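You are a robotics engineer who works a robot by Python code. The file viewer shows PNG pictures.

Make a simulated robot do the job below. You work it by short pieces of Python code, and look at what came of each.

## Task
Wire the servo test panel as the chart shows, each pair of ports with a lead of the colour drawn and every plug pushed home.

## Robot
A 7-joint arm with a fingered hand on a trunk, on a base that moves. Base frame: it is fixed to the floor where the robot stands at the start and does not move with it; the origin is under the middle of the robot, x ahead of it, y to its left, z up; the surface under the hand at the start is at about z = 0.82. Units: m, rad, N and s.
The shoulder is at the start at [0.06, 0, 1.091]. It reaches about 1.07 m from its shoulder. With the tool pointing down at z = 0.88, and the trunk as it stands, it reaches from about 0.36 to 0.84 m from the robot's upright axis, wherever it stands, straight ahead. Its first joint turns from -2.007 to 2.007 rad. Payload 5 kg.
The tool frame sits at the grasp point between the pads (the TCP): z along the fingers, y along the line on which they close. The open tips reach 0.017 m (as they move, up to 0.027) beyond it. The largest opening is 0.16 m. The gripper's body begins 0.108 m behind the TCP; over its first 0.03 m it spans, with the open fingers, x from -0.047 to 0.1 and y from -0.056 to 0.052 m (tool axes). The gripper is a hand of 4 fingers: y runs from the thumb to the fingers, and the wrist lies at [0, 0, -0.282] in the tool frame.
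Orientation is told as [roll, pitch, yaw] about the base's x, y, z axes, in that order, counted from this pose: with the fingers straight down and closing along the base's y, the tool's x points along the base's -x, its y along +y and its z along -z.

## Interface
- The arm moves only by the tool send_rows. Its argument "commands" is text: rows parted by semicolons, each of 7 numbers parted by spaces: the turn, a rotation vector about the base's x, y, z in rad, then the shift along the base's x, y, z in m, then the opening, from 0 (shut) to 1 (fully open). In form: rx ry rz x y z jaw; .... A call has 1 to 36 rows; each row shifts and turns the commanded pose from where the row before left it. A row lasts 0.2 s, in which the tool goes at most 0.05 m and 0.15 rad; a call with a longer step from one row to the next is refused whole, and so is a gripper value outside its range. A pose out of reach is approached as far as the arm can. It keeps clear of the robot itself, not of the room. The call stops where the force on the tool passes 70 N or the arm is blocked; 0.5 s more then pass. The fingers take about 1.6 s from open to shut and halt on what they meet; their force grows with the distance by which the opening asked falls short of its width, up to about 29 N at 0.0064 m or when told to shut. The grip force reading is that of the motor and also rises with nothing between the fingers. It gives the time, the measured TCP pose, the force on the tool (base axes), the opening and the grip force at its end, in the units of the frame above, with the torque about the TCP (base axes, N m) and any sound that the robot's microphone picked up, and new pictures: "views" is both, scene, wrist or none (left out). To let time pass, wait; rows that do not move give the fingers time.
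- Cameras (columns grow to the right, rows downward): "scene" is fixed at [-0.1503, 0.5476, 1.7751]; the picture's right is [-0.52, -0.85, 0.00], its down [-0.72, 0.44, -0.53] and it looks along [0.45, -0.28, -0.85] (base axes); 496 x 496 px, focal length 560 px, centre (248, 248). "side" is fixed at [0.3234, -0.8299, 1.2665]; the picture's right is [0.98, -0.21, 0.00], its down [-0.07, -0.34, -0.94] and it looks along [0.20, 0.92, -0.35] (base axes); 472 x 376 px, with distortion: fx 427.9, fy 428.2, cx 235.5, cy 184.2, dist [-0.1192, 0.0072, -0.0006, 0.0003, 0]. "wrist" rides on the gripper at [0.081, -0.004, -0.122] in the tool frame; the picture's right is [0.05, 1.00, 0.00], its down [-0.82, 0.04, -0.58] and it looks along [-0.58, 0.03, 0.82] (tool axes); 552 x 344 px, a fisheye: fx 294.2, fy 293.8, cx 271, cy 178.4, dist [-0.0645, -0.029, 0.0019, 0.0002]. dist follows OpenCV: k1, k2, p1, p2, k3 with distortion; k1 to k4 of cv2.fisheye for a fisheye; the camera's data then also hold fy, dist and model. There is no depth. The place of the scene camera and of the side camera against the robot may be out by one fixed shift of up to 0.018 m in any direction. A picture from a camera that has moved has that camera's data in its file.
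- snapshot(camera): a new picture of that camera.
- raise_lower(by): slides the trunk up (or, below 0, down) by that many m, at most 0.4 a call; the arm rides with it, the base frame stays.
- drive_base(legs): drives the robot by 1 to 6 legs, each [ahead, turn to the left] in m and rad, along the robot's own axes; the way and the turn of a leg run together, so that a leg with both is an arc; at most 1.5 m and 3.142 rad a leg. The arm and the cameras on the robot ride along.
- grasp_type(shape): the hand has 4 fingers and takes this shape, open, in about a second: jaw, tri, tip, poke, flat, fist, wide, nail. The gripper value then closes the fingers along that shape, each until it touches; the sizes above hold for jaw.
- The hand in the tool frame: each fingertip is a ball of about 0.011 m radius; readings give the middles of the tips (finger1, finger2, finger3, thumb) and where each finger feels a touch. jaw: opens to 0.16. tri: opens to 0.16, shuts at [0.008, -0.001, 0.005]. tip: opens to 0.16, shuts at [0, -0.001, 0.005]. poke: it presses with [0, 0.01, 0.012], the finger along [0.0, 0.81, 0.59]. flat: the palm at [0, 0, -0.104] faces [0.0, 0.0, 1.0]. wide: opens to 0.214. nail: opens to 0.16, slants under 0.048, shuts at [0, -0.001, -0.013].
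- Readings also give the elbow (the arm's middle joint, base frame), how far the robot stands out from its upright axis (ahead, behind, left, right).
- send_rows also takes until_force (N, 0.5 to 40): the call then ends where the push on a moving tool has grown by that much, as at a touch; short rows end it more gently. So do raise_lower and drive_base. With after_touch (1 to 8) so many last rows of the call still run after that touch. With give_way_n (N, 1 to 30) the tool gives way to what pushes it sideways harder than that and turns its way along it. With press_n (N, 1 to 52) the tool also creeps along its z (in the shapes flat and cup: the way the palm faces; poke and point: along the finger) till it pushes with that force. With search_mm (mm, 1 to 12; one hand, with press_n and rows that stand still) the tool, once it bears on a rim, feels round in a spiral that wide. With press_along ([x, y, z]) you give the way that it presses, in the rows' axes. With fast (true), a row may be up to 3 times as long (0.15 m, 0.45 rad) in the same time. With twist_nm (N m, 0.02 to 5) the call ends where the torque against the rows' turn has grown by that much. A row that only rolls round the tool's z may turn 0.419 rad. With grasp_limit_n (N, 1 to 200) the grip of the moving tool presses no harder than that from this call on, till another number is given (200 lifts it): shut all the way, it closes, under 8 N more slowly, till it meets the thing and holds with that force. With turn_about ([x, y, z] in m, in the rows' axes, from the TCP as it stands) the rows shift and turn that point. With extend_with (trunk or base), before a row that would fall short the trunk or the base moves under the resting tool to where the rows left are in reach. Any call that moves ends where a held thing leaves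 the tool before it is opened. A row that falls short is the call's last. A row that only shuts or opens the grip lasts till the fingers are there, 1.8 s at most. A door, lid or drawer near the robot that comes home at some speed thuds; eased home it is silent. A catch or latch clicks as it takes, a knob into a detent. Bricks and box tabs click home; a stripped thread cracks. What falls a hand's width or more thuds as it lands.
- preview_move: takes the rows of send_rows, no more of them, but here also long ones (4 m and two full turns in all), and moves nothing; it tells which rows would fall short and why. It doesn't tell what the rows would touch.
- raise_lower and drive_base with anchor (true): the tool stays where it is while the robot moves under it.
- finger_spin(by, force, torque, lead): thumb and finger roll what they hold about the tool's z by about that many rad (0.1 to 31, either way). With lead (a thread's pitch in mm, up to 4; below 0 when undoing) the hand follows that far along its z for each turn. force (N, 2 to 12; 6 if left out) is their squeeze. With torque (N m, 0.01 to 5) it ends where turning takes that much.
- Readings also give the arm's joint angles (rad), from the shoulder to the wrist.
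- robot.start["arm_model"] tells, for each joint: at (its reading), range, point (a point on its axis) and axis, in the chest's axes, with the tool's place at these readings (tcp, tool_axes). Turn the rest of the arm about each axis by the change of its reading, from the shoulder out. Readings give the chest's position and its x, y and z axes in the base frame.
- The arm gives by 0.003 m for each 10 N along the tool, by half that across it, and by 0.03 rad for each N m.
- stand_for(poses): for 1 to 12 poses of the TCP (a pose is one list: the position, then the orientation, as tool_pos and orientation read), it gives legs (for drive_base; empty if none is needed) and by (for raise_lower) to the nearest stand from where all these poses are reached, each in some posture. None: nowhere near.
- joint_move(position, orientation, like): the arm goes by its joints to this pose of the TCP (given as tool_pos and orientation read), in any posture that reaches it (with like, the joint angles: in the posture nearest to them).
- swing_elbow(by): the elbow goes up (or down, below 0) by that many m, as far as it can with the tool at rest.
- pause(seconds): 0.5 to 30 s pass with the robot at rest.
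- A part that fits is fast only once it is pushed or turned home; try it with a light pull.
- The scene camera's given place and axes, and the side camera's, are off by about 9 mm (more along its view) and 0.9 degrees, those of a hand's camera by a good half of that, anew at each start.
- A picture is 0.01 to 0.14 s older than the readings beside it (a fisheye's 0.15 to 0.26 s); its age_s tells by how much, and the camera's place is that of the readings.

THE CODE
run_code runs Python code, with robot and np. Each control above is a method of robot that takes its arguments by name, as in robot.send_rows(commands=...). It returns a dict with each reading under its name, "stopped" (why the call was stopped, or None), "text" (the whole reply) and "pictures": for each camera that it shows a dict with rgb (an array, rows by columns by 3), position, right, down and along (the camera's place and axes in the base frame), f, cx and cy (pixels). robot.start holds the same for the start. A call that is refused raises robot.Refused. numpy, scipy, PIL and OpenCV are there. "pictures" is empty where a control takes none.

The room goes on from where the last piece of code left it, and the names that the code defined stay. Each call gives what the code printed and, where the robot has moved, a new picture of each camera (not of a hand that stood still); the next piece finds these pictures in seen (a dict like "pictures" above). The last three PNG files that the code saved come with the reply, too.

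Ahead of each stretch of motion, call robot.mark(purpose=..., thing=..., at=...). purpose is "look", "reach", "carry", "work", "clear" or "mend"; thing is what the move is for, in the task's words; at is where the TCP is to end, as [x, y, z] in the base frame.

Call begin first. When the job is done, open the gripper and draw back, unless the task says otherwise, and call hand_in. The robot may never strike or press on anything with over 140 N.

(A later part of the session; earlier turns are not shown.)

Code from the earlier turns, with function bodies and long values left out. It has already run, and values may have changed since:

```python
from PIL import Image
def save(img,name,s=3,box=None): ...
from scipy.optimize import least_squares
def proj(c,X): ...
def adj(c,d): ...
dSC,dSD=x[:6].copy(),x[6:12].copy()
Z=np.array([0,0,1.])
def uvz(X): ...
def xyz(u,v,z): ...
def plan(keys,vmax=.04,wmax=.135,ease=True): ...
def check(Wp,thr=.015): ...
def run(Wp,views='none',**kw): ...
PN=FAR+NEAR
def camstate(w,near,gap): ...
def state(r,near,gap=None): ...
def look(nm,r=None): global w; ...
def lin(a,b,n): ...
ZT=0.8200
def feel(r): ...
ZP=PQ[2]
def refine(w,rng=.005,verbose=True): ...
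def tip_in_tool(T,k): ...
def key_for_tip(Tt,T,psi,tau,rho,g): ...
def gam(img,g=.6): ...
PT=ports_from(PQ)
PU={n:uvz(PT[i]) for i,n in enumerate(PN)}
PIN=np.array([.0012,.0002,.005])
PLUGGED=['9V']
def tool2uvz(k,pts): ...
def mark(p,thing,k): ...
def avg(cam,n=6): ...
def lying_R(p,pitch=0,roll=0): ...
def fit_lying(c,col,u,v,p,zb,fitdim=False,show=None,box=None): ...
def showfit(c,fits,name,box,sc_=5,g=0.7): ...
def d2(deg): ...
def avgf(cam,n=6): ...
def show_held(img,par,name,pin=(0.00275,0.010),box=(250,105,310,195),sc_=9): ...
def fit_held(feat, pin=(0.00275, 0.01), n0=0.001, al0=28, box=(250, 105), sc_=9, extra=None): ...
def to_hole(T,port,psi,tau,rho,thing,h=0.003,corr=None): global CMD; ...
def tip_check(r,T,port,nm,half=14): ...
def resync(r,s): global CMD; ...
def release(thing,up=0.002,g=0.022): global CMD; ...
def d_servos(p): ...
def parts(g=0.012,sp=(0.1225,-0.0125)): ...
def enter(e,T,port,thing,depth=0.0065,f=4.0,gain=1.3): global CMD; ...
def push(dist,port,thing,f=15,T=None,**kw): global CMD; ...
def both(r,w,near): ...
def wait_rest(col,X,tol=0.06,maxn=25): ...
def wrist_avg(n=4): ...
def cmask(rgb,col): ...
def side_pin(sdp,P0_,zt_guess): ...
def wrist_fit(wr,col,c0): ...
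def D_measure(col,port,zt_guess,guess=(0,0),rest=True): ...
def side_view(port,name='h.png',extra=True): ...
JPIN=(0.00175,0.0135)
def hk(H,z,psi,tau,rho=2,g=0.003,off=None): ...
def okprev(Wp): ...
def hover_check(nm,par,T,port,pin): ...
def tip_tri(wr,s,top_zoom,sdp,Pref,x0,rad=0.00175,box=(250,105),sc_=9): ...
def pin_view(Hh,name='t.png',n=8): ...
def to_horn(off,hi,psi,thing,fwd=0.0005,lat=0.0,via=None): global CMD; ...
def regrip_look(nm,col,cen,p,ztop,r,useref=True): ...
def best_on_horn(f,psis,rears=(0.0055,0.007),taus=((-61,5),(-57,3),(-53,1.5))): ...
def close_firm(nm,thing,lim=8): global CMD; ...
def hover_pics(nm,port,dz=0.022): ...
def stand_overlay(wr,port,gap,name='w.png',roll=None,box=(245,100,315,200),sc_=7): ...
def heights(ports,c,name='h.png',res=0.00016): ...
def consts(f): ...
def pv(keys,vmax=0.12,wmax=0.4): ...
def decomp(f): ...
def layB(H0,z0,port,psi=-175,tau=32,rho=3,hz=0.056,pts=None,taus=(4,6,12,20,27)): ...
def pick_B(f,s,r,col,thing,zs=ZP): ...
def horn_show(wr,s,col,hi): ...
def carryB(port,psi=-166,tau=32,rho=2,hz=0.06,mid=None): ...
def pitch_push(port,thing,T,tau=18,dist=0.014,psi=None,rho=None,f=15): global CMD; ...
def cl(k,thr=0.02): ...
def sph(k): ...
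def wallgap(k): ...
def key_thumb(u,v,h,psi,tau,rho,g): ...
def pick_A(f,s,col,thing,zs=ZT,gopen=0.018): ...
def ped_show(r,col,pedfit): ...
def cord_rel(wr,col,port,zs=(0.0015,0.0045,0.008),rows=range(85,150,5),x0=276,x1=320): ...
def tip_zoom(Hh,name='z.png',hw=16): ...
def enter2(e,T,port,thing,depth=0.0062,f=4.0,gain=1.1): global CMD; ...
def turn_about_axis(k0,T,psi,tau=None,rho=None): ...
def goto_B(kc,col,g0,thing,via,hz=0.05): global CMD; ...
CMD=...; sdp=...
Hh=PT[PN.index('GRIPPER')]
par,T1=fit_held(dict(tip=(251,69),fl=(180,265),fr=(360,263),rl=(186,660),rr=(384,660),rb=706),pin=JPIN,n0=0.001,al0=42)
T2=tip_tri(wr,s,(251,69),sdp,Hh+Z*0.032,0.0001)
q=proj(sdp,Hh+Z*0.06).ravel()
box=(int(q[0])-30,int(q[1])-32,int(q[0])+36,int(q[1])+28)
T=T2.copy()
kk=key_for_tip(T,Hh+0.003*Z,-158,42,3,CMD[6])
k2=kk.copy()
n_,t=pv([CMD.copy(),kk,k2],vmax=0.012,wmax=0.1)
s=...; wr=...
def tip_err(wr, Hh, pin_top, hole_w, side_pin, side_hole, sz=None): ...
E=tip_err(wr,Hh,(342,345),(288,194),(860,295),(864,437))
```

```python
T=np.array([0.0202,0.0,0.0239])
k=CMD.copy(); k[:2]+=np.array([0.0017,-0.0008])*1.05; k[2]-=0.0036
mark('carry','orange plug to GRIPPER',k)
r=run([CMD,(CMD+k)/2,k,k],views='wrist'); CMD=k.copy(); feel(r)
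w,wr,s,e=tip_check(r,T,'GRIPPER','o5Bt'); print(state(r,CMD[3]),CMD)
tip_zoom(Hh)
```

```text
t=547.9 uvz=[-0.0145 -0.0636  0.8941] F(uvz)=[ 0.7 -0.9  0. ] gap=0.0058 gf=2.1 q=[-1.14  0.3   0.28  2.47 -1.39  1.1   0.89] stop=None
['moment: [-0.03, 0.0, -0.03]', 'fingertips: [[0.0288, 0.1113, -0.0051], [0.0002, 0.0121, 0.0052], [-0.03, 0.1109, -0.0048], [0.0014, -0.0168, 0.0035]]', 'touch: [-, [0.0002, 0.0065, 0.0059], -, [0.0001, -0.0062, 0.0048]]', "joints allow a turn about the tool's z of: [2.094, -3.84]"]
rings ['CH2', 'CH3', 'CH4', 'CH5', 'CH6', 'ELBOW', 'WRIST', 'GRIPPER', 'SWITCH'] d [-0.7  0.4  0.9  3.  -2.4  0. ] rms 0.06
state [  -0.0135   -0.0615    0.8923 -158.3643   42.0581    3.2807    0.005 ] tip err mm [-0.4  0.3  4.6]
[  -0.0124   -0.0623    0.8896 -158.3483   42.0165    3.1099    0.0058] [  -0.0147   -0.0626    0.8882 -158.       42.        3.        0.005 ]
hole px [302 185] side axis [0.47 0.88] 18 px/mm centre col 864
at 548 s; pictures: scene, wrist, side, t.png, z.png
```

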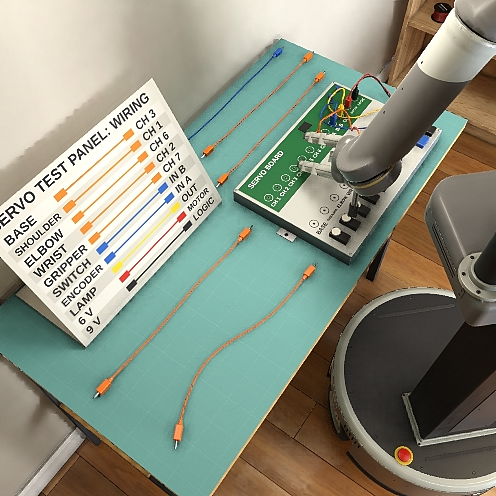

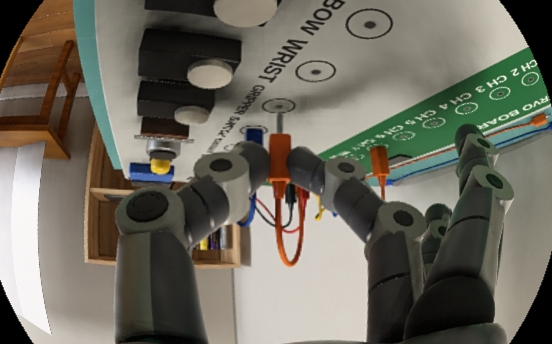

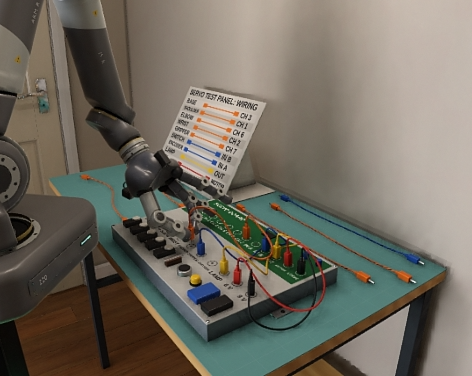

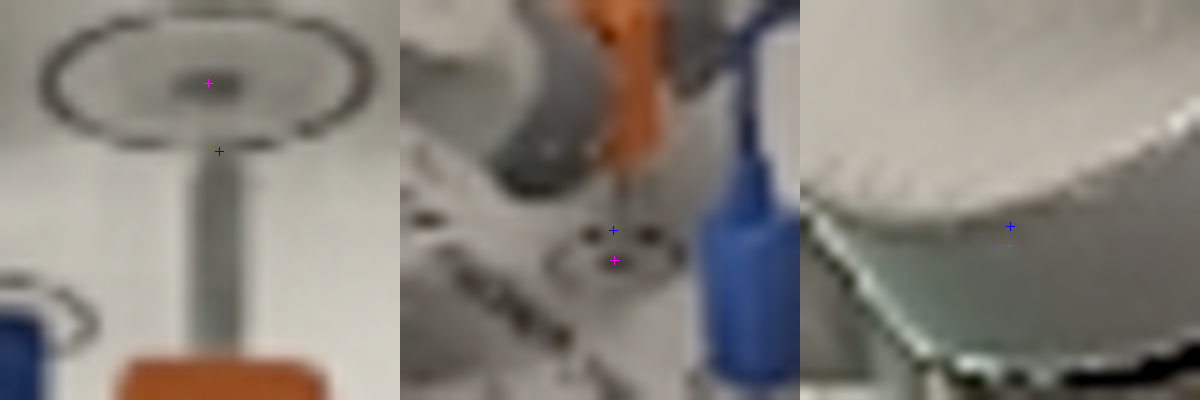

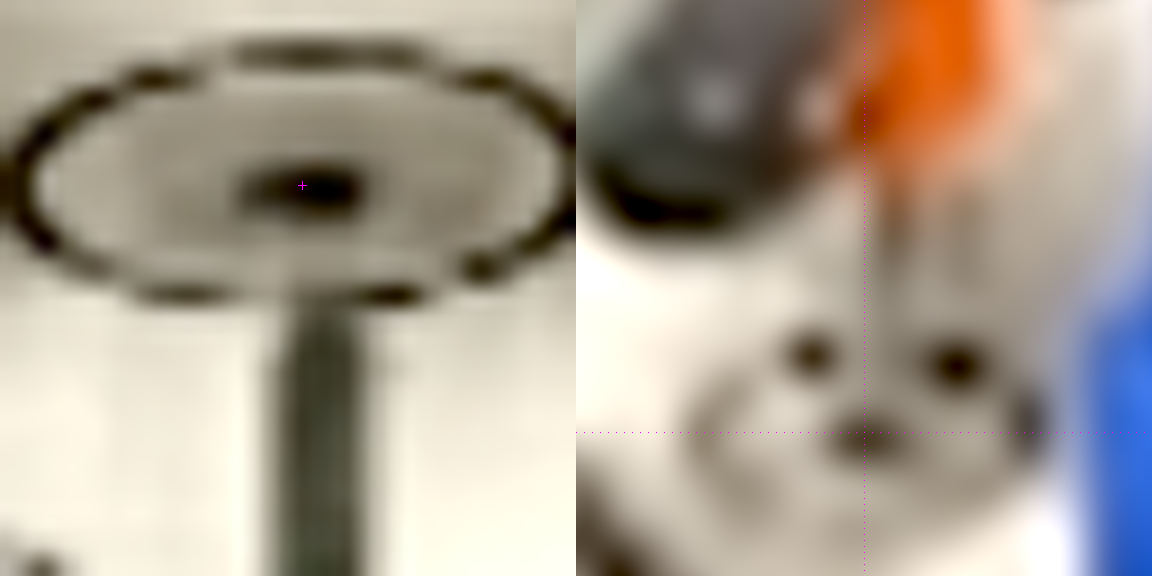

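```python
E=tip_err(wr,Hh,(322,298),(303,189),(871,350),(864,437))
r,w,wr,s,dep=enter2(E,T,'GRIPPER','orange plug into GRIPPER',depth=0.0068,f=3.5)
print(CMD,s,state(r,CMD[3]))
```

```text
tip err mm [-0.08  0.41  4.22] res [ 0.1  0.2 -0.2 -0.6]
t=550.8 uvz=[-0.017  -0.0633  0.8855] F(uvz)=[-0.2 -0.3  1. ] gap=0.0058 gf=3.7 q=[-1.14  0.32  0.27  2.47 -1.42  1.09  0.93] stop=stopped in row 11: the force on the tool changed by as much as was asked; the commanded pose now lies on the row's line, as far along as the tool got
rings ['CH2', 'CH3', 'CH5', 'CH6', 'ELBOW', 'WRIST', 'GRIPPER'] d [-1.7 -0.5  0.7  0.4 -0.6  0. ] rms 0.09
tip depth mm 5.6 []
['moment: [0.0, -0.02, -0.01]', 'fingertips: [[0.0298, 0.105, -0.0001], [0.0002, 0.0121, 0.0052], [-0.03, 0.1051, -0.0011], [0.0014, -0.0168, 0.0035]]', 'touch: [-, [0.0001, 0.0068, 0.0066], -, [-0.0007, -0.0047, 0.0046]]', "joints allow a turn about the tool's z of: [2.094, -3.84]"]
[  -0.0146   -0.063     0.8803 -158.       42.        3.        0.005 ] [  -0.0132   -0.0621    0.882  -158.3201   42.032     3.2545    0.005 ] [  -0.0148   -0.062     0.881  -158.2714   42.0207    3.1951    0.0058]
at 551 s; pictures: scene, wrist, side, w.png
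```

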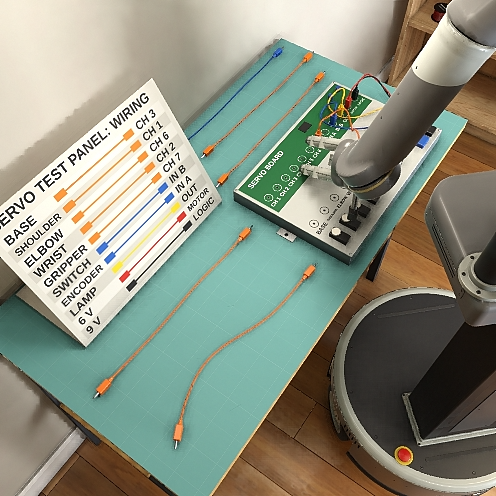

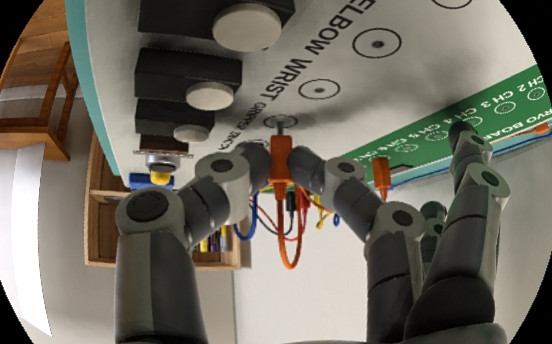

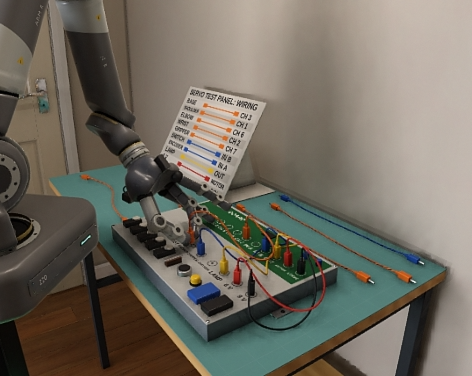

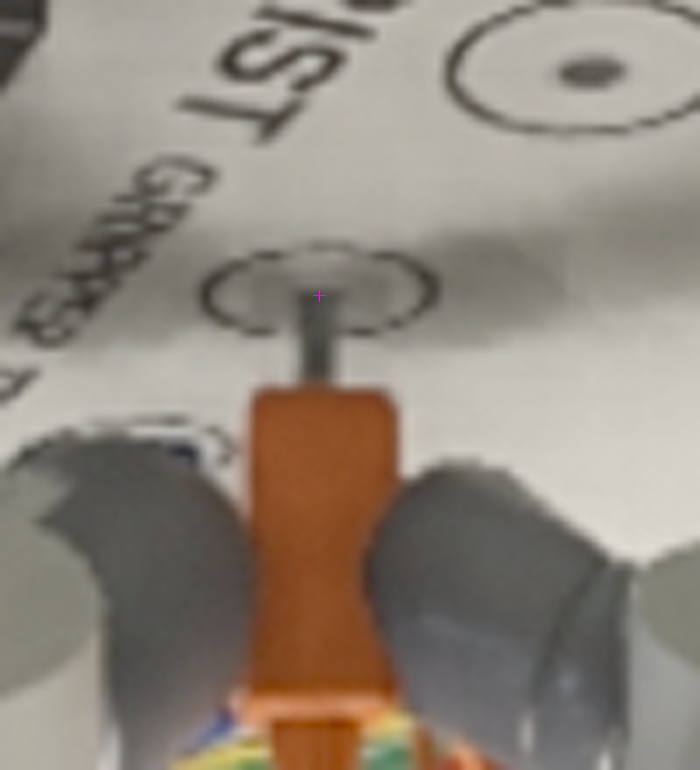

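```python
k=CMD.copy(); k[4]=20; k[:2]+=0.001*d2(CMD[3])
mark('work','orange plug into GRIPPER',k)
r=run(list(lin(CMD,k,5)),views='none'); CMD=k.copy(); feel(r)
r,w,wr,s=push(0.0045,'GRIPPER','orange plug into GRIPPER',5,None)
print(CMD,s)
stand_overlay(wr,'GRIPPER',0.0065,'t.png')
sdp=adj(avgf('side',6),dSD)
Image.fromarray(heights(['GRIPPER','SWITCH'],sdp)).save('h.png')
```

```text
t=552.3 uvz=[-0.0153 -0.0636  0.8847] F(uvz)=[0.  0.3 0.8] gap=0.0059 gf=3.1 q=[-0.85  0.13  0.28  2.49 -0.92  0.68  0.43] stop=None
['moment: [-0.01, 0.0, 0.02]', 'fingertips: [[0.0292, 0.113, -0.0057], [-0.0002, 0.0133, 0.0073], [-0.0295, 0.1124, -0.0059], [0.0014, -0.0168, 0.0035]]', 'touch: [-, [-0.0002, 0.0073, 0.0068], -, [-0.0002, -0.005, 0.0038]]', "joints allow a turn about the tool's z of: [2.618, -3.491]"]
t=553.6 uvz=[-0.0147 -0.0634  0.8821] F(uvz)=[0.2 0.5 1.5] gap=0.0060 gf=3.3 q=[-0.85  0.15  0.28  2.49 -0.94  0.68  0.46] stop=None
['moment: [0.01, 0.01, -0.04]', 'fingertips: [[0.0301, 0.1116, -0.0053], [0.0002, 0.0121, 0.0062], [-0.0301, 0.1099, -0.0044], [0.0014, -0.0168, 0.0035]]', 'touch: [-, [0.0005, 0.0078, 0.0059], -, [-0.0001, -0.0047, 0.004]]', "joints allow a turn about the tool's z of: [2.618, -3.491]"]
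rings ['CH2', 'CH3', 'CH5', 'CH6', 'ELBOW', 'WRIST', 'GRIPPER'] d [-0.1  0.3  0.9  0.3 -0.6 -1.6] rms 0.08
[] pinch h mm 21.8 cmd-act -2.4 tip depth None
[  -0.0156   -0.0634    0.8758 -158.       20.        3.        0.005 ] [  -0.0141   -0.0624    0.8782 -158.4444   20.2334    3.0047    0.005 ]
at 554 s; pictures: scene, wrist, side, w.png, t.png, h.png
```

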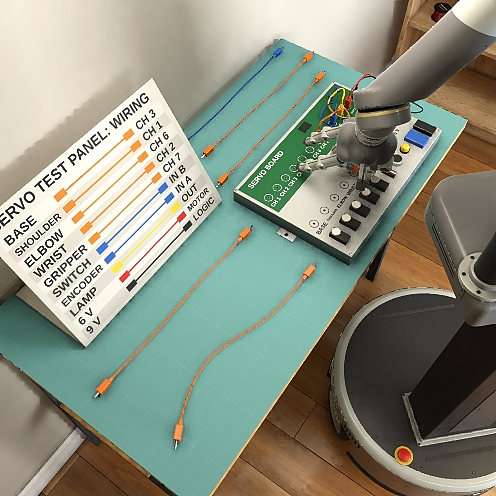

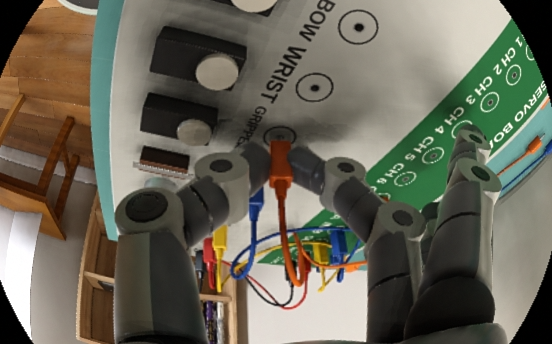

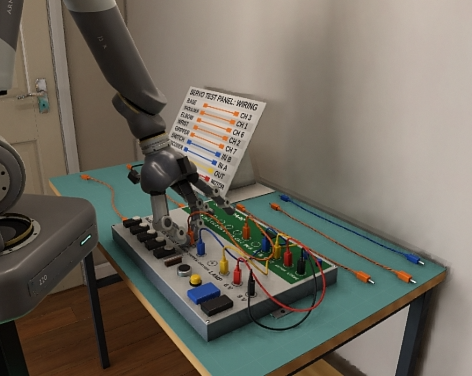

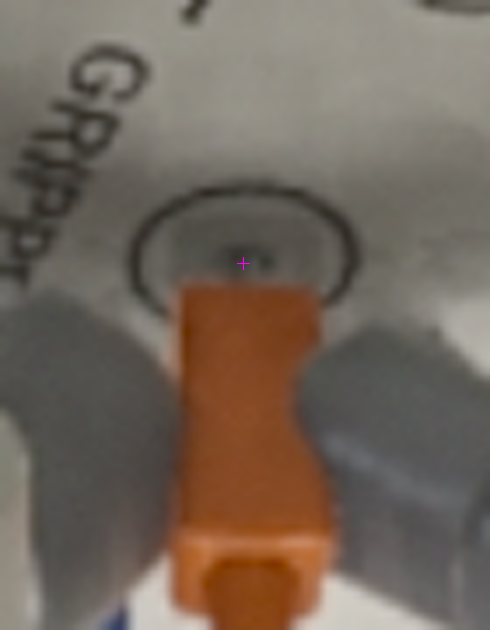

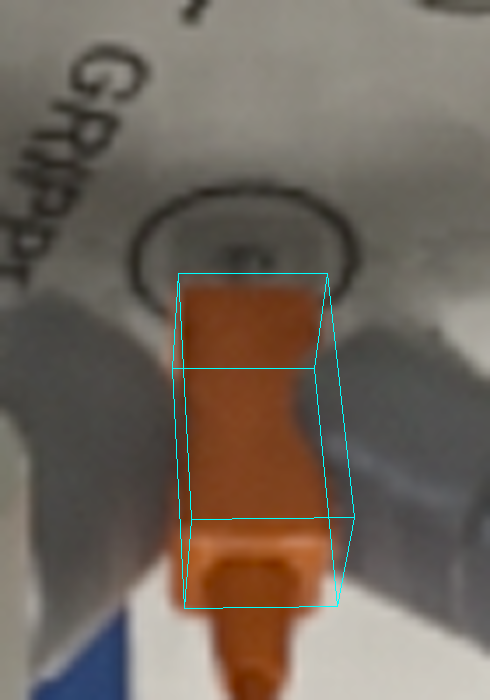

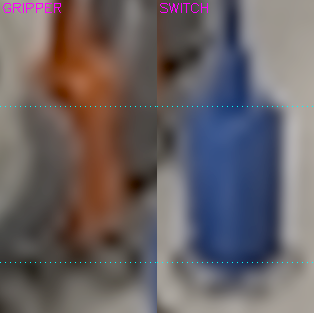

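```python
thing='orange plug into GRIPPER'
k1=CMD.copy(); k1[6]=0.015; k1[2]+=0.001
k2=k1.copy(); k2[:2]+=0.0026*d2(22)+0.0012*d2(112); k2[2]+=0.0052
mark('work',thing,k2)
r=run([CMD,k1,(k1+k2)/2,k2,k2],views='wrist'); CMD=k2.copy(); feel(r)
w=look('x',r); wr,ob=refine(w); s=camstate(wr,CMD[3],CMD[6]); print(s,state(r,CMD[3]),PU['GRIPPER'])
stand_overlay(wr,'GRIPPER',0.0075,'t.png')
```

```text
t=554.9 uvz=[-0.0131 -0.063   0.8865] F(uvz)=[ 0.7 -0.5 -0.9] gap=0.0155 gf=0.1 q=[-0.84  0.13  0.28  2.48 -0.92  0.69  0.42] stop=None
['moment: [0.0, 0.03, -0.01]', 'fingertips: [[0.0303, 0.1216, -0.0109], [0.0, 0.0175, 0.0055], [-0.0304, 0.122, -0.0126], [-0.0002, -0.0201, 0.0037]]', "joints allow a turn about the tool's z of: [2.618, -3.491]"]
rings ['CH2', 'CH3', 'CH4', 'CH5', 'CH6', 'WRIST', 'GRIPPER'] d [ 0.1  0.3  0.2 -0.3 -0.6 -1.1] rms 0.08
[  -0.0119   -0.061     0.884  -158.5231   20.2107    2.9804    0.015 ] [  -0.0127   -0.0624    0.8814 -158.3777   20.1972    3.0116    0.0155] [-0.0128 -0.0598  0.8565]
at 555 s; pictures: scene, wrist, side, t.png
```

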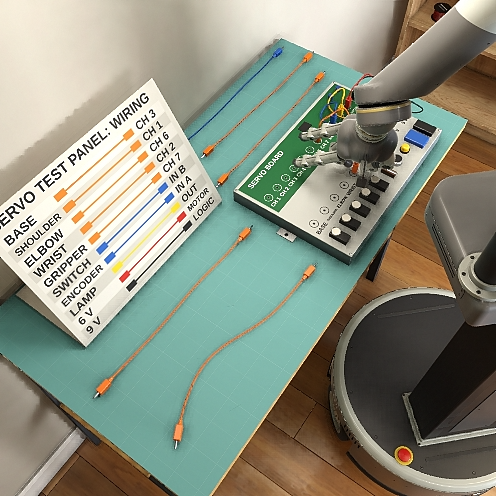

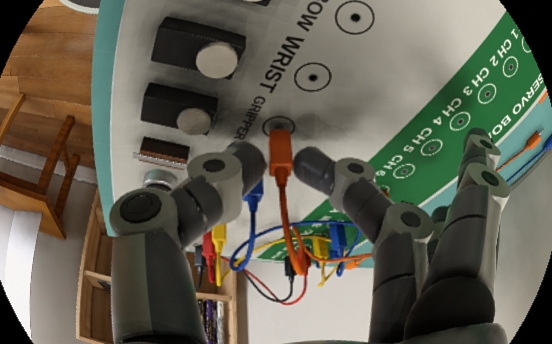

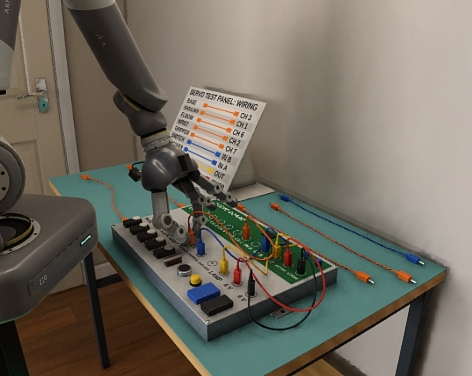

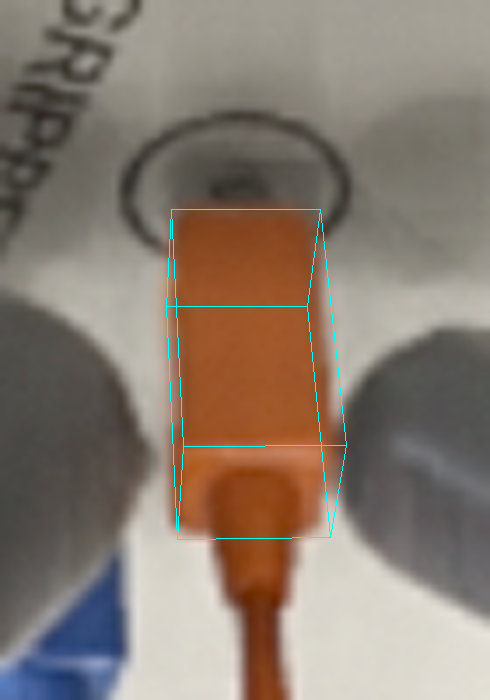

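```python
k2=CMD.copy(); k2[6]=0.004; k2[2]-=0.0005
mark('work',thing,k2)
r=run([CMD.copy(),k2],views='none',grasp_limit_n=16); feel(r); CMD=k2.copy()
r,w,wr,s=push(0.014,'GRIPPER',thing,15,None,grasp_limit_n=16)
stand_overlay(wr,'GRIPPER',0.001,'t.png'); print(CMD)
```

```text
t=556.7 uvz=[-0.012  -0.0615  0.8869] F(uvz)=[ 0.6  0.8 -1.1] gap=0.0101 gf=15.8 q=[-0.84  0.13  0.28  2.48 -0.92  0.68  0.42] stop=None
['moment: [0.06, -0.01, 0.02]', 'fingertips: [[0.0294, 0.0993, 0.0026], [0.0002, 0.0133, 0.0058], [-0.0303, 0.1016, 0.0032], [0.0005, -0.016, 0.0036]]', 'touch: [-, [-0.0002, 0.0062, 0.0041], -, [-0.0004, -0.0062, 0.0032]]', "joints allow a turn about the tool's z of: [2.618, -3.491]"]
t=559.5 uvz=[-0.0123 -0.0624  0.8795] F(uvz)=[1.3 0.8 2.4] gap=0.0104 gf=15.7 q=[-0.85  0.16  0.28  2.48 -0.95  0.67  0.46] stop=stopped in row 10: the force on the tool changed by as much as was asked; the commanded pose now lies on the row's line, as far along as the tool got
['moment: [-0.01, -0.02, -0.01]', 'fingertips: [[0.0301, 0.0957, 0.004], [-0.0001, 0.014, 0.0056], [-0.0303, 0.1016, 0.0032], [0.0005, -0.016, 0.0036]]', 'touch: [-, [-0.0005, 0.0058, 0.0053], -, [0.0001, -0.0063, 0.0037]]', "joints allow a turn about the tool's z of: [2.618, -3.491]"]
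rings ['CH2', 'CH3', 'CH4', 'CH6', 'ELBOW', 'WRIST'] d [ 0.6  0.3  0.4 -0.3  0.6 -2.1] rms 0.38
['heard: snap'] pinch h mm 19.1 cmd-act -2.3 tip depth None
[  -0.0136   -0.0613    0.8732 -158.       20.        3.        0.004 ]
at 560 s; pictures: scene, wrist, side, w.png, t.png
```

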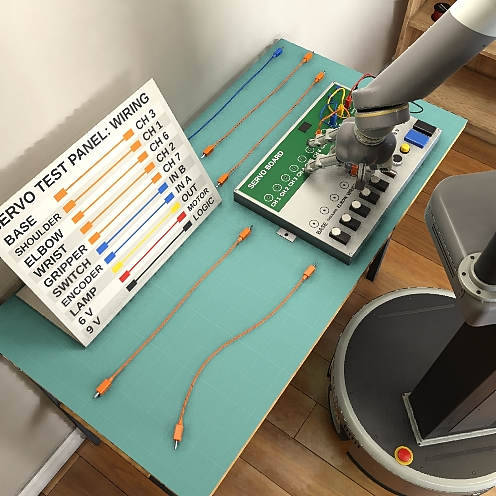

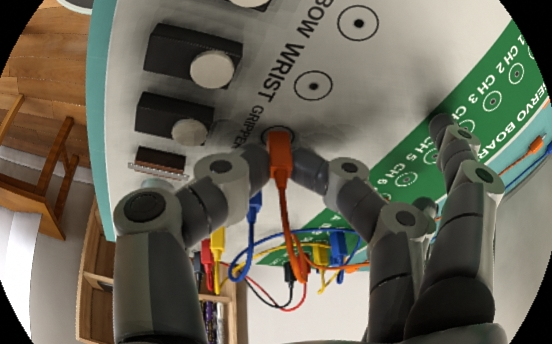

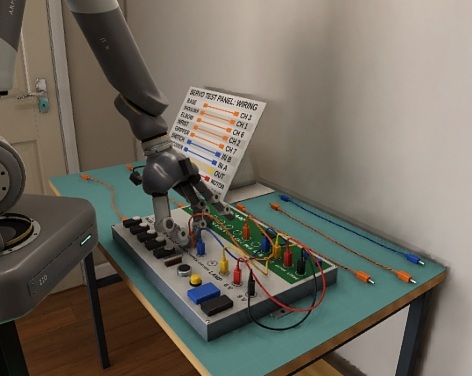

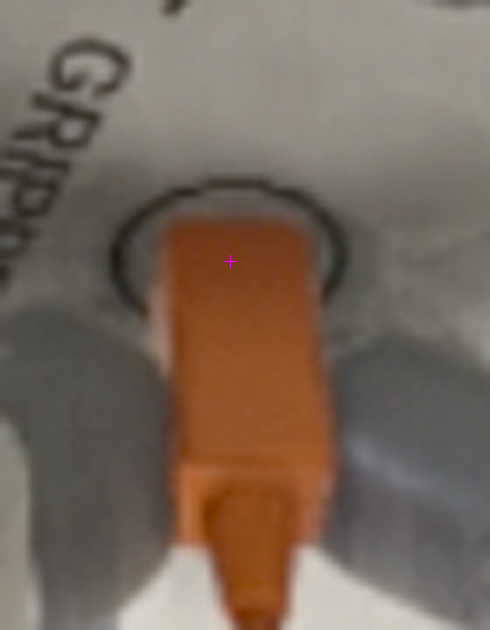

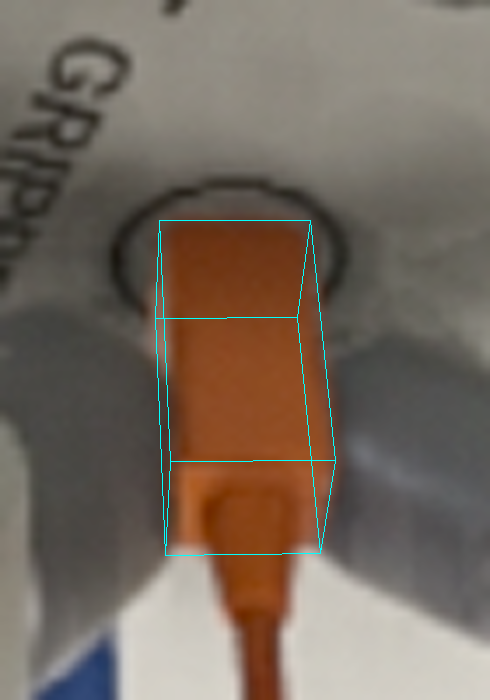

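```python
PLUGGED.append('GRIPPER')
scp=adj(avg('scene',6),dSC)
fb2,er=fit_lying(scp,'blue',0.256,0.316,0,ZT); print(fb2,er)
fo4,er=fit_lying(scp,'orange',0.288,0.242,0,ZT); print(fo4,er)
ke=key_thumb(0.2485,0.3295,0.0185,-420,26,1,0.017); print(ke,wallgap(ke),cl(ke,0.016))
kh=ke.copy(); kh[2]+=0.018; kh[1]-=0.003
kc=release('orange plug in GRIPPER',up=0.003,g=0.02)
ks=[CMD.copy(),kc,np.array([-0.04,-0.06,ZP+0.09,-170,12,2,0.02]),np.array([0.07,0.05,ZP+0.14,-262,2,0,0.02]),np.array([0.19,0.19,ZT+0.155,-355,4,0,0.018]),np.array([0.228,0.275,ZT+0.085,-408,19,1,0.017]),kh]
Wp=plan(ks,vmax=0.04,wmax=0.14)
check(Wp); print(min(wallgap(k) for k in Wp),len(Wp)); n_,t=pv(ks+[ke],vmax=0.07,wmax=0.25)
if 'every row is in reach' in t:
    mark('reach','blue lead by the wall, first plug',kh)
    r=run(list(Wp)+[kh],views='wrist'); CMD=kh.copy(); feel(r)
    w=look('b2',r); s=camstate(w,CMD[3],CMD[6]); print(s,state(r,CMD[3]),CMD)
    f,er=fit_lying(w,'blue',*fb2[:3],ZT); print(f,er,'in CMD',f[:2]+CMD[:2]-s[:2])
    showfit(w,[[xyz(f[0],f[1],ZT+0.006),lying_R(f[2])]],'w.png',(170,40,400,205),4)
    sdp=adj(avgf('side',6),dSD)
    Image.fromarray(heights(['CH7','INB','OUT','GRIPPER','SWITCH','LAMP'],sdp)).save('h.png')
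```

```text
[ 0.2564  0.316  -2.4802  0.024   0.012 ] 0.11264696694445514
[ 0.2869  0.2418 -3.2464  0.024   0.012 ] 0.1494998725720512
[   0.2321    0.3189    0.838  -420.       26.        1.        0.017 ] (np.float64(3.3), 'thk') {'fing/table': 9, 'thumb/table': 8, 'thumb/wall': 10, 'thd/wall': 10, 'thk/wall': 6, 'sp1/table': 13}
t=561.0 uvz=[-0.013  -0.0628  0.8815] F(uvz)=[-0.3  0.2  0.8] gap=0.0198 gf=0.0 q=[-0.85  0.15  0.28  2.48 -0.94  0.67  0.45] stop=None
rows 37 tight: {'fing/panel': (11, 0), 'fing/GRIPPER': (0, 0), 'thumb/panel': (9, 0), 'thumb/servos': (9, 0), 'thumb/wall': (13, 37), 'thumb/GRIPPER': (4, 0), 'thd/wall': (13, 37), 'thk/wall': (9, 37)}
(np.float64(6.3), 'thk') 38
every row is in reach
t=565.3 uvz=[0.1116 0.0931 0.9986] F(uvz)=[-0.7 -0.1  0.4] gap=0.0184 gf=0.1 q=[-0.61  0.35 -0.04  1.74 -0.32  1.28  1.38] stop=None
t=569.6 uvz=[0.234  0.3158 0.8604] F(uvz)=[0.4 0.  0.6] gap=0.0168 gf=0.1 q=[-0.56  0.98 -0.39  1.18  0.6   1.11  2.96] stop=None
['moment: [0.01, 0.0, -0.03]', 'fingertips: [[0.0297, 0.1247, -0.0146], [0.0002, 0.0195, 0.0067], [-0.0302, 0.1253, -0.0149], [-0.0001, -0.0208, 0.0034]]', "joints allow a turn about the tool's z of: [0.175, -6.283]"]
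[   0.2334    0.3156    0.8558 -420.2788   25.9253    0.9685    0.017 ] [   0.2332    0.3167    0.8554 -420.2365   26.0173    1.0813    0.0168] [   0.2321    0.3159    0.856  -420.       26.        1.        0.017 ]
[ 0.2569  0.3153 -0.3274  0.024   0.012 ] 0.11915035648243925 in CMD [0.2556 0.3156]
at 570 s; pictures: scene, wrist, side, w.png, h.png
```

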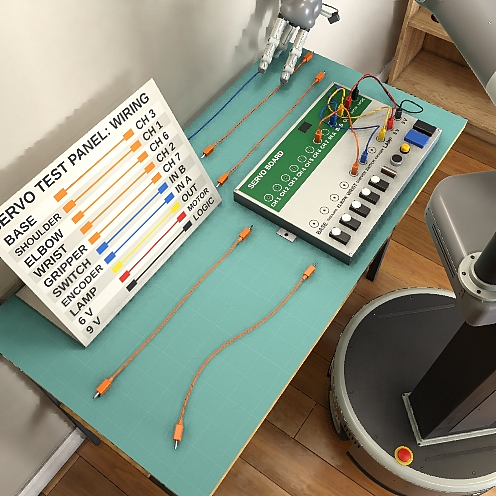

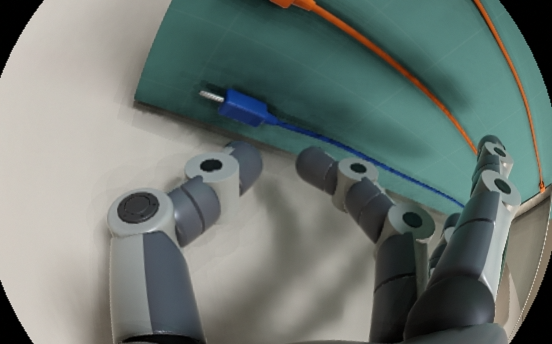

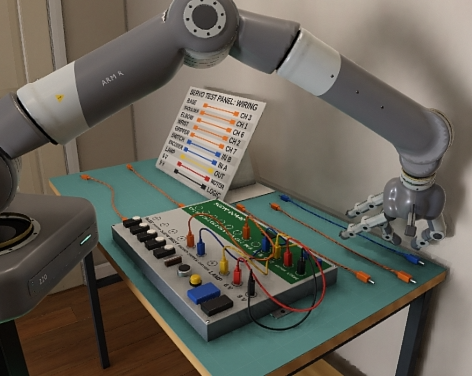

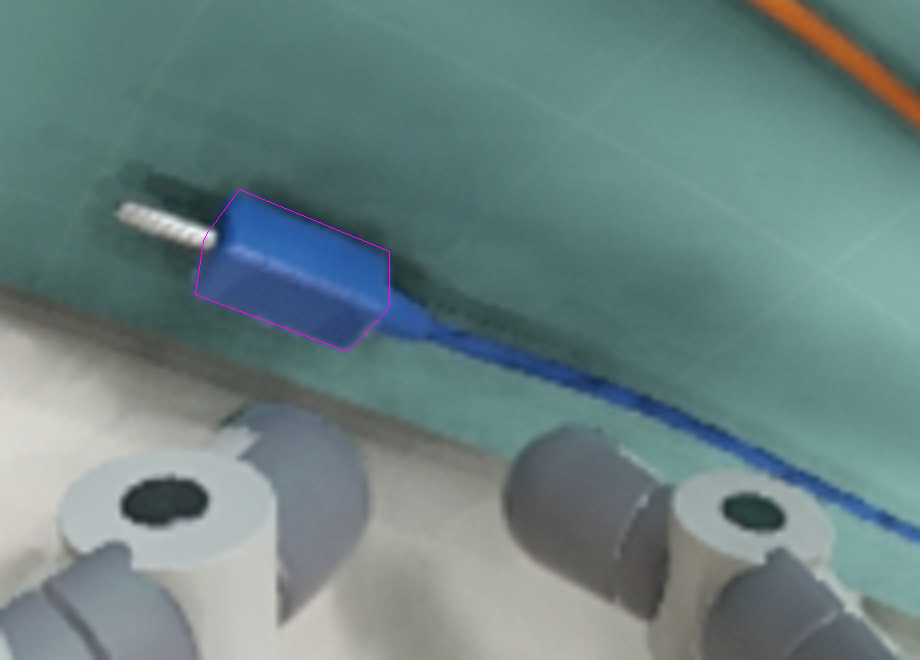

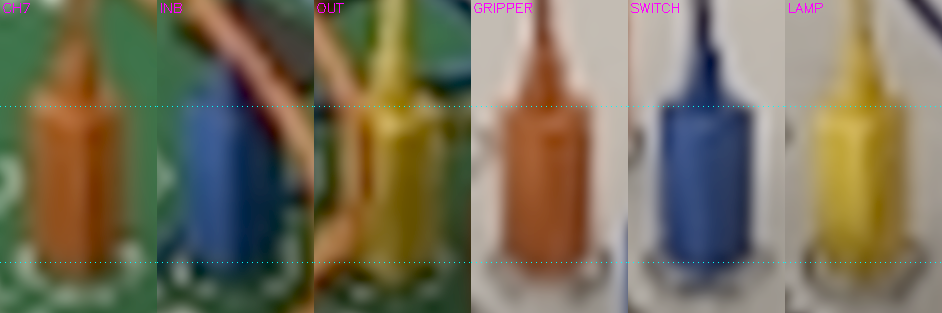

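```python
g=0.017
ka=key_thumb(0.2475,0.3305,0.024,-420,26,1,g)
kb=key_thumb(0.2475,0.3302,0.0185,-420,26,1,g)
kc_=key_thumb(0.2475,0.323,0.0158,-419,24,1,g)
kd=key_thumb(0.246,0.302,0.0146,-412,14,0.5,g)
kf=key_thumb(0.244,0.2812,0.0146,-403,6,0,g)
Wp=list(plan([CMD.copy(),ka,kb],vmax=0.006,wmax=0.1))+list(plan([kb,kc_,kd,kf],vmax=0.0065,wmax=0.1))[1:]
print(min(wallgap(k) for k in Wp),len(Wp)); ok=okprev(Wp); print(ok)
if ok:
    mark('work','blue plug, drawn away from the wall',kf)
    r=run(Wp,views='wrist',until_force=7); feel(r)
    CMD=kf.copy()
    w=look('b2',r); s=camstate(w,CMD[3],CMD[6]); print(s,state(r,CMD[3]),CMD)
    save(gam(w['rgb'],0.8),'w.png',4,(170,40,400,205))
```

```text
(np.float64(2.3), 'thk') 16
every row is in reach
True
t=573.4 uvz=[0.2331 0.2669 0.8389] F(uvz)=[ 0.3 -0.1  1.6] gap=0.0161 gf=0.0 q=[-0.69  1.04 -0.51  1.1   0.24  1.29  2.88] stop=None
['moment: [0.0, 0.0, 0.01]', 'fingertips: [[0.0297, 0.1247, -0.0146], [0.0002, 0.0195, 0.0067], [-0.0302, 0.1253, -0.0149], [-0.0001, -0.0208, 0.0034]]', 'touch: [-, [0.0068, 0.0175, 0.0197], -, [0.0082, -0.0212, 0.0172]]', "joints allow a turn about the tool's z of: [0.524, -6.283]"]
[   0.2324    0.2664    0.8351 -403.2878    5.9005   -0.4538    0.017 ] [   0.2335    0.2663    0.8338 -403.3421    5.9017   -0.5129    0.0161] [   0.2316    0.2661    0.8342 -403.        6.        0.        0.017 ]
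at 573 s; pictures: scene, wrist, side, w.png
```

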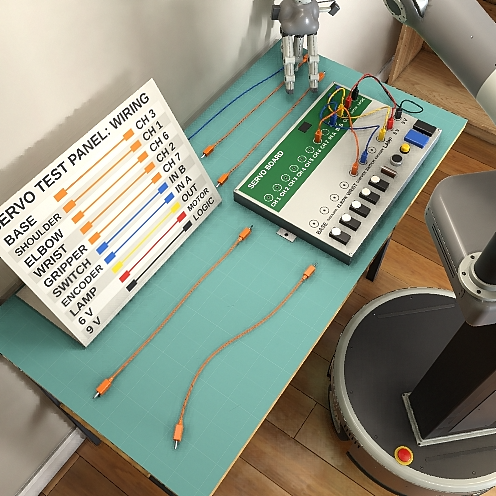

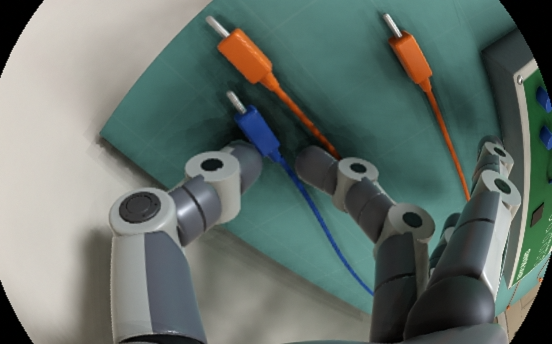

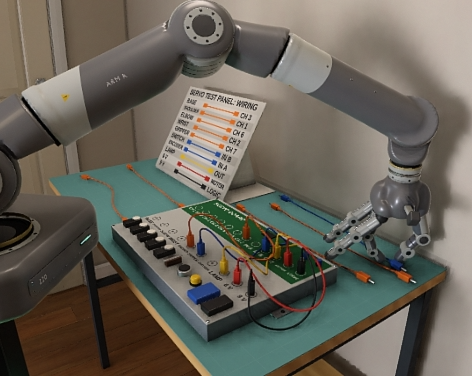

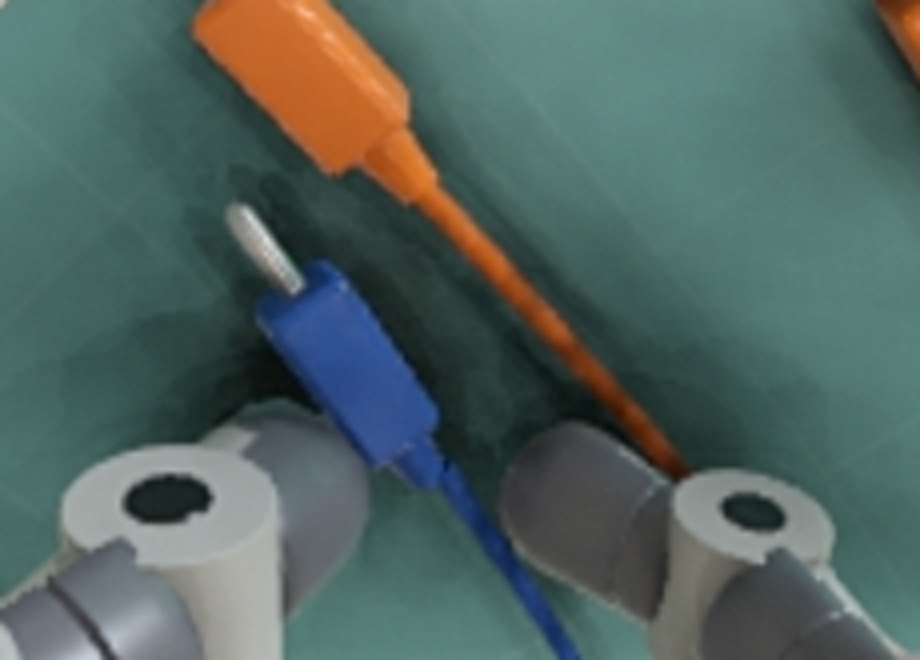

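```python
f,er=fit_lying(w,'blue',0.249,0.263,-10,ZT); print(f,er)
fp,er2=fit_lying(w,'orange',0.287,0.242,-2,ZT); print(fp,er2)
dC=CMD[:2]-s[:2]
kh=np.array([f[0]+dC[0],f[1]+dC[1]+0.0015,ZT+0.032,f[2]-360,0,-1,0.019])
km=(CMD+kh)/2; km[2]=ZT+0.028; km[1]+=0.002
Wp=list(plan([CMD.copy(),km,kh],vmax=0.012,wmax=0.13))+[kh]
ok=okprev(Wp)
thing='blue lead for ENCODER, first plug'
if ok and min(wallgap(k)[0] for k in Wp)>1.5 and er<0.2:
    mark('reach',thing,kh)
    r=run(Wp,views='wrist'); CMD=kh.copy(); feel(r)
    w=look('b2',r); s=camstate(w,CMD[3],CMD[6]); print(s,state(r,CMD[3]),CMD)
    f,er=fit_lying(w,'blue',*f[:3],ZT); print(f,er)
    fp,er=fit_lying(w,'orange',*fp[:3],ZT); print(fp,er)
    showfit(w,[[xyz(f_[0],f_[1],ZT+0.006),lying_R(f_[2])] for f_ in (f,fp)],'w.png',(170,40,400,205),4)
```

```text
[ 0.2513  0.265  -9.2082  0.024   0.012 ] 0.20784163313875018
[ 0.2875  0.2407 -1.2941  0.024   0.012 ] 0.10542455888682356
every row is in reach
at 574 s; pictures: scene, wrist, side
```

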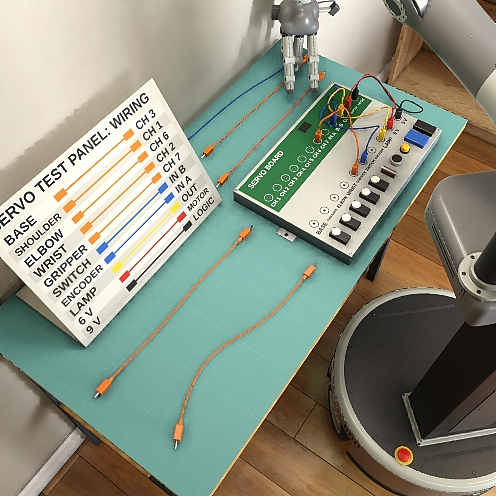

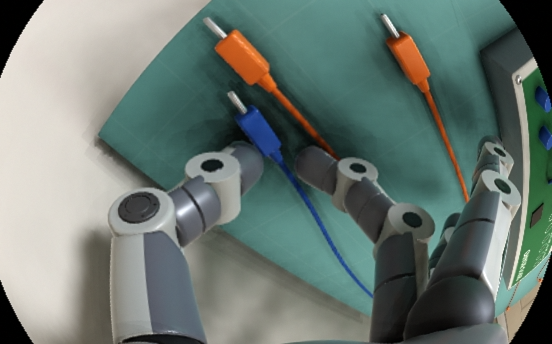

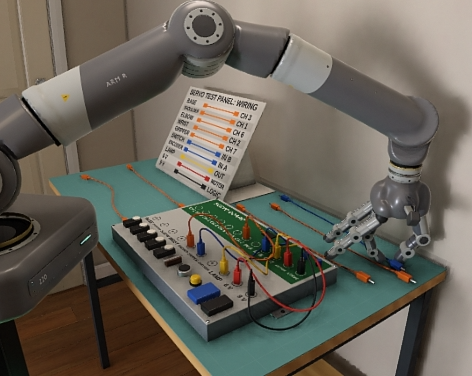

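```python
print(min(wallgap(k) for k in Wp))
mark('reach',thing,kh)
r=run(Wp,views='wrist'); CMD=kh.copy(); feel(r)
w=look('b2',r); s=camstate(w,CMD[3],CMD[6]); print(s,state(r,CMD[3]),CMD)
f,er=fit_lying(w,'blue',*f[:3],ZT); print(f,er)
fp,er=fit_lying(w,'orange',*fp[:3],ZT); print(fp,er)
showfit(w,[[xyz(f_[0],f_[1],ZT+0.006),lying_R(f_[2])] for f_ in (f,fp)],'w.png',(170,40,400,205),4)
```

```text
(np.float64(8.4), 'thk')
t=575.4 uvz=[0.2513 0.2665 0.8568] F(uvz)=[-0.1 -0.5 -0.2] gap=0.0170 gf=0.1 q=[-0.65  1.03 -0.43  1.01  0.03  1.35  2.38] stop=None
['moment: [-0.01, -0.02, -0.02]', 'fingertips: [[0.0297, 0.1247, -0.0146], [0.0002, 0.0195, 0.0067], [-0.0302, 0.1253, -0.0149], [0.0009, -0.0214, 0.0035]]', "joints allow a turn about the tool's z of: [1.222, -5.76]"]
[   0.253     0.2666    0.8526 -369.2171    0.002    -1.3856    0.019 ] [   0.2525    0.2662    0.8518 -369.254    -0.0573   -1.3751    0.017 ] [   0.2504    0.2663    0.852  -369.2082    0.       -1.        0.019 ]
[  0.2549   0.2658 -10.3317   0.024    0.012 ] 0.1192680287548221
[ 0.2894  0.2426 -0.6898  0.024   0.012 ] 0.09874975857481329
at 575 s; pictures: scene, wrist, side, w.png
```

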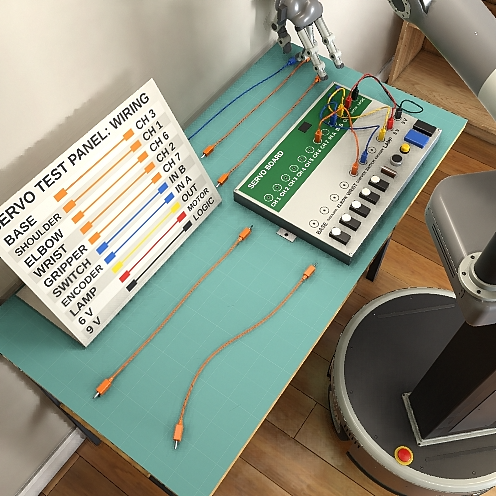

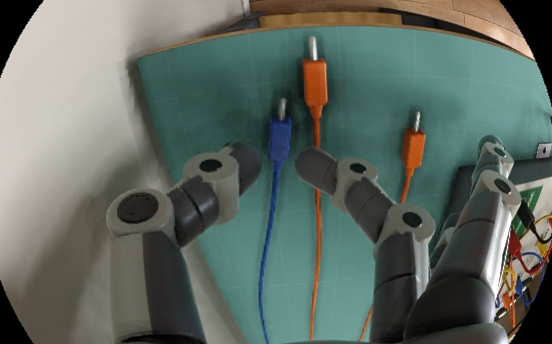

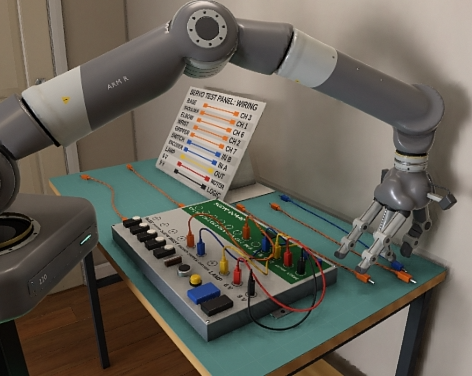

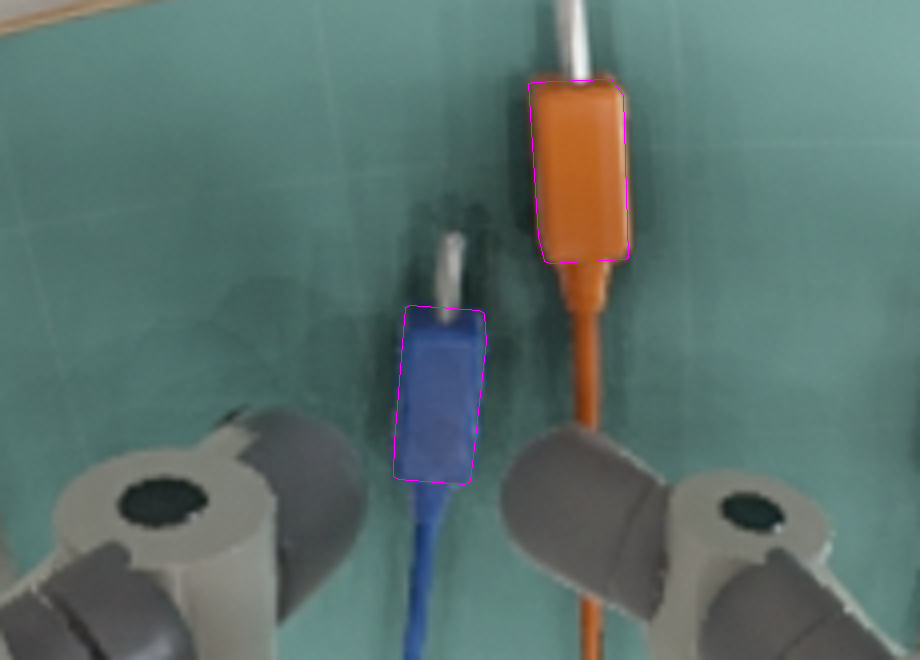

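```python
r,off,w,s=pick_A(f,s,'blue',thing,gopen=0.017)
fp2,er=fit_lying(w,'orange',*fp[:3],ZT); print(fp2,er)
ped=np.array([*(fp2[:2]+0.7*(CMD[:2]-s[:2])),fp2[2]]); print('ped',ped)
```

```text
t=578.1 uvz=[0.2528 0.2652 0.838 ] F(uvz)=[-0.4 -1.1  6.3] gap=0.0128 gf=3.9 q=[-0.65  1.06 -0.43  1.02  0.05  1.32  2.4 ] stop=None
['moment: [0.04, -0.01, 0.0]', 'fingertips: [[0.0297, 0.1071, -0.0017], [0.0005, 0.0151, 0.0045], [-0.0302, 0.1055, -0.0014], [0.0003, -0.0156, 0.0032]]', 'touch: [-, [-0.0018, 0.0094, 0.0123], -, [-0.0011, -0.0133, 0.0128]]', "joints allow a turn about the tool's z of: [1.047, -5.934]"]
[   0.255     0.2667    0.8334 -370.2846   -0.1006   -1.4534    0.007 ] [   0.254     0.2649    0.833  -370.5131   -0.1146   -1.3751    0.0128] [   0.2529    0.2655    0.8305 -370.3317    0.       -1.        0.007 ]
[  0.2544   0.2661 -10.9686   0.024    0.012 ] 0.21429296385538985
off [-0.0005 -0.0007 -0.6841]
[ 0.288   0.2427 -3.5897  0.024   0.012 ] 0.11531268183904379
ped [ 0.2865  0.2418 -3.5897]
at 578 s; pictures: scene, wrist, side, w.png
```

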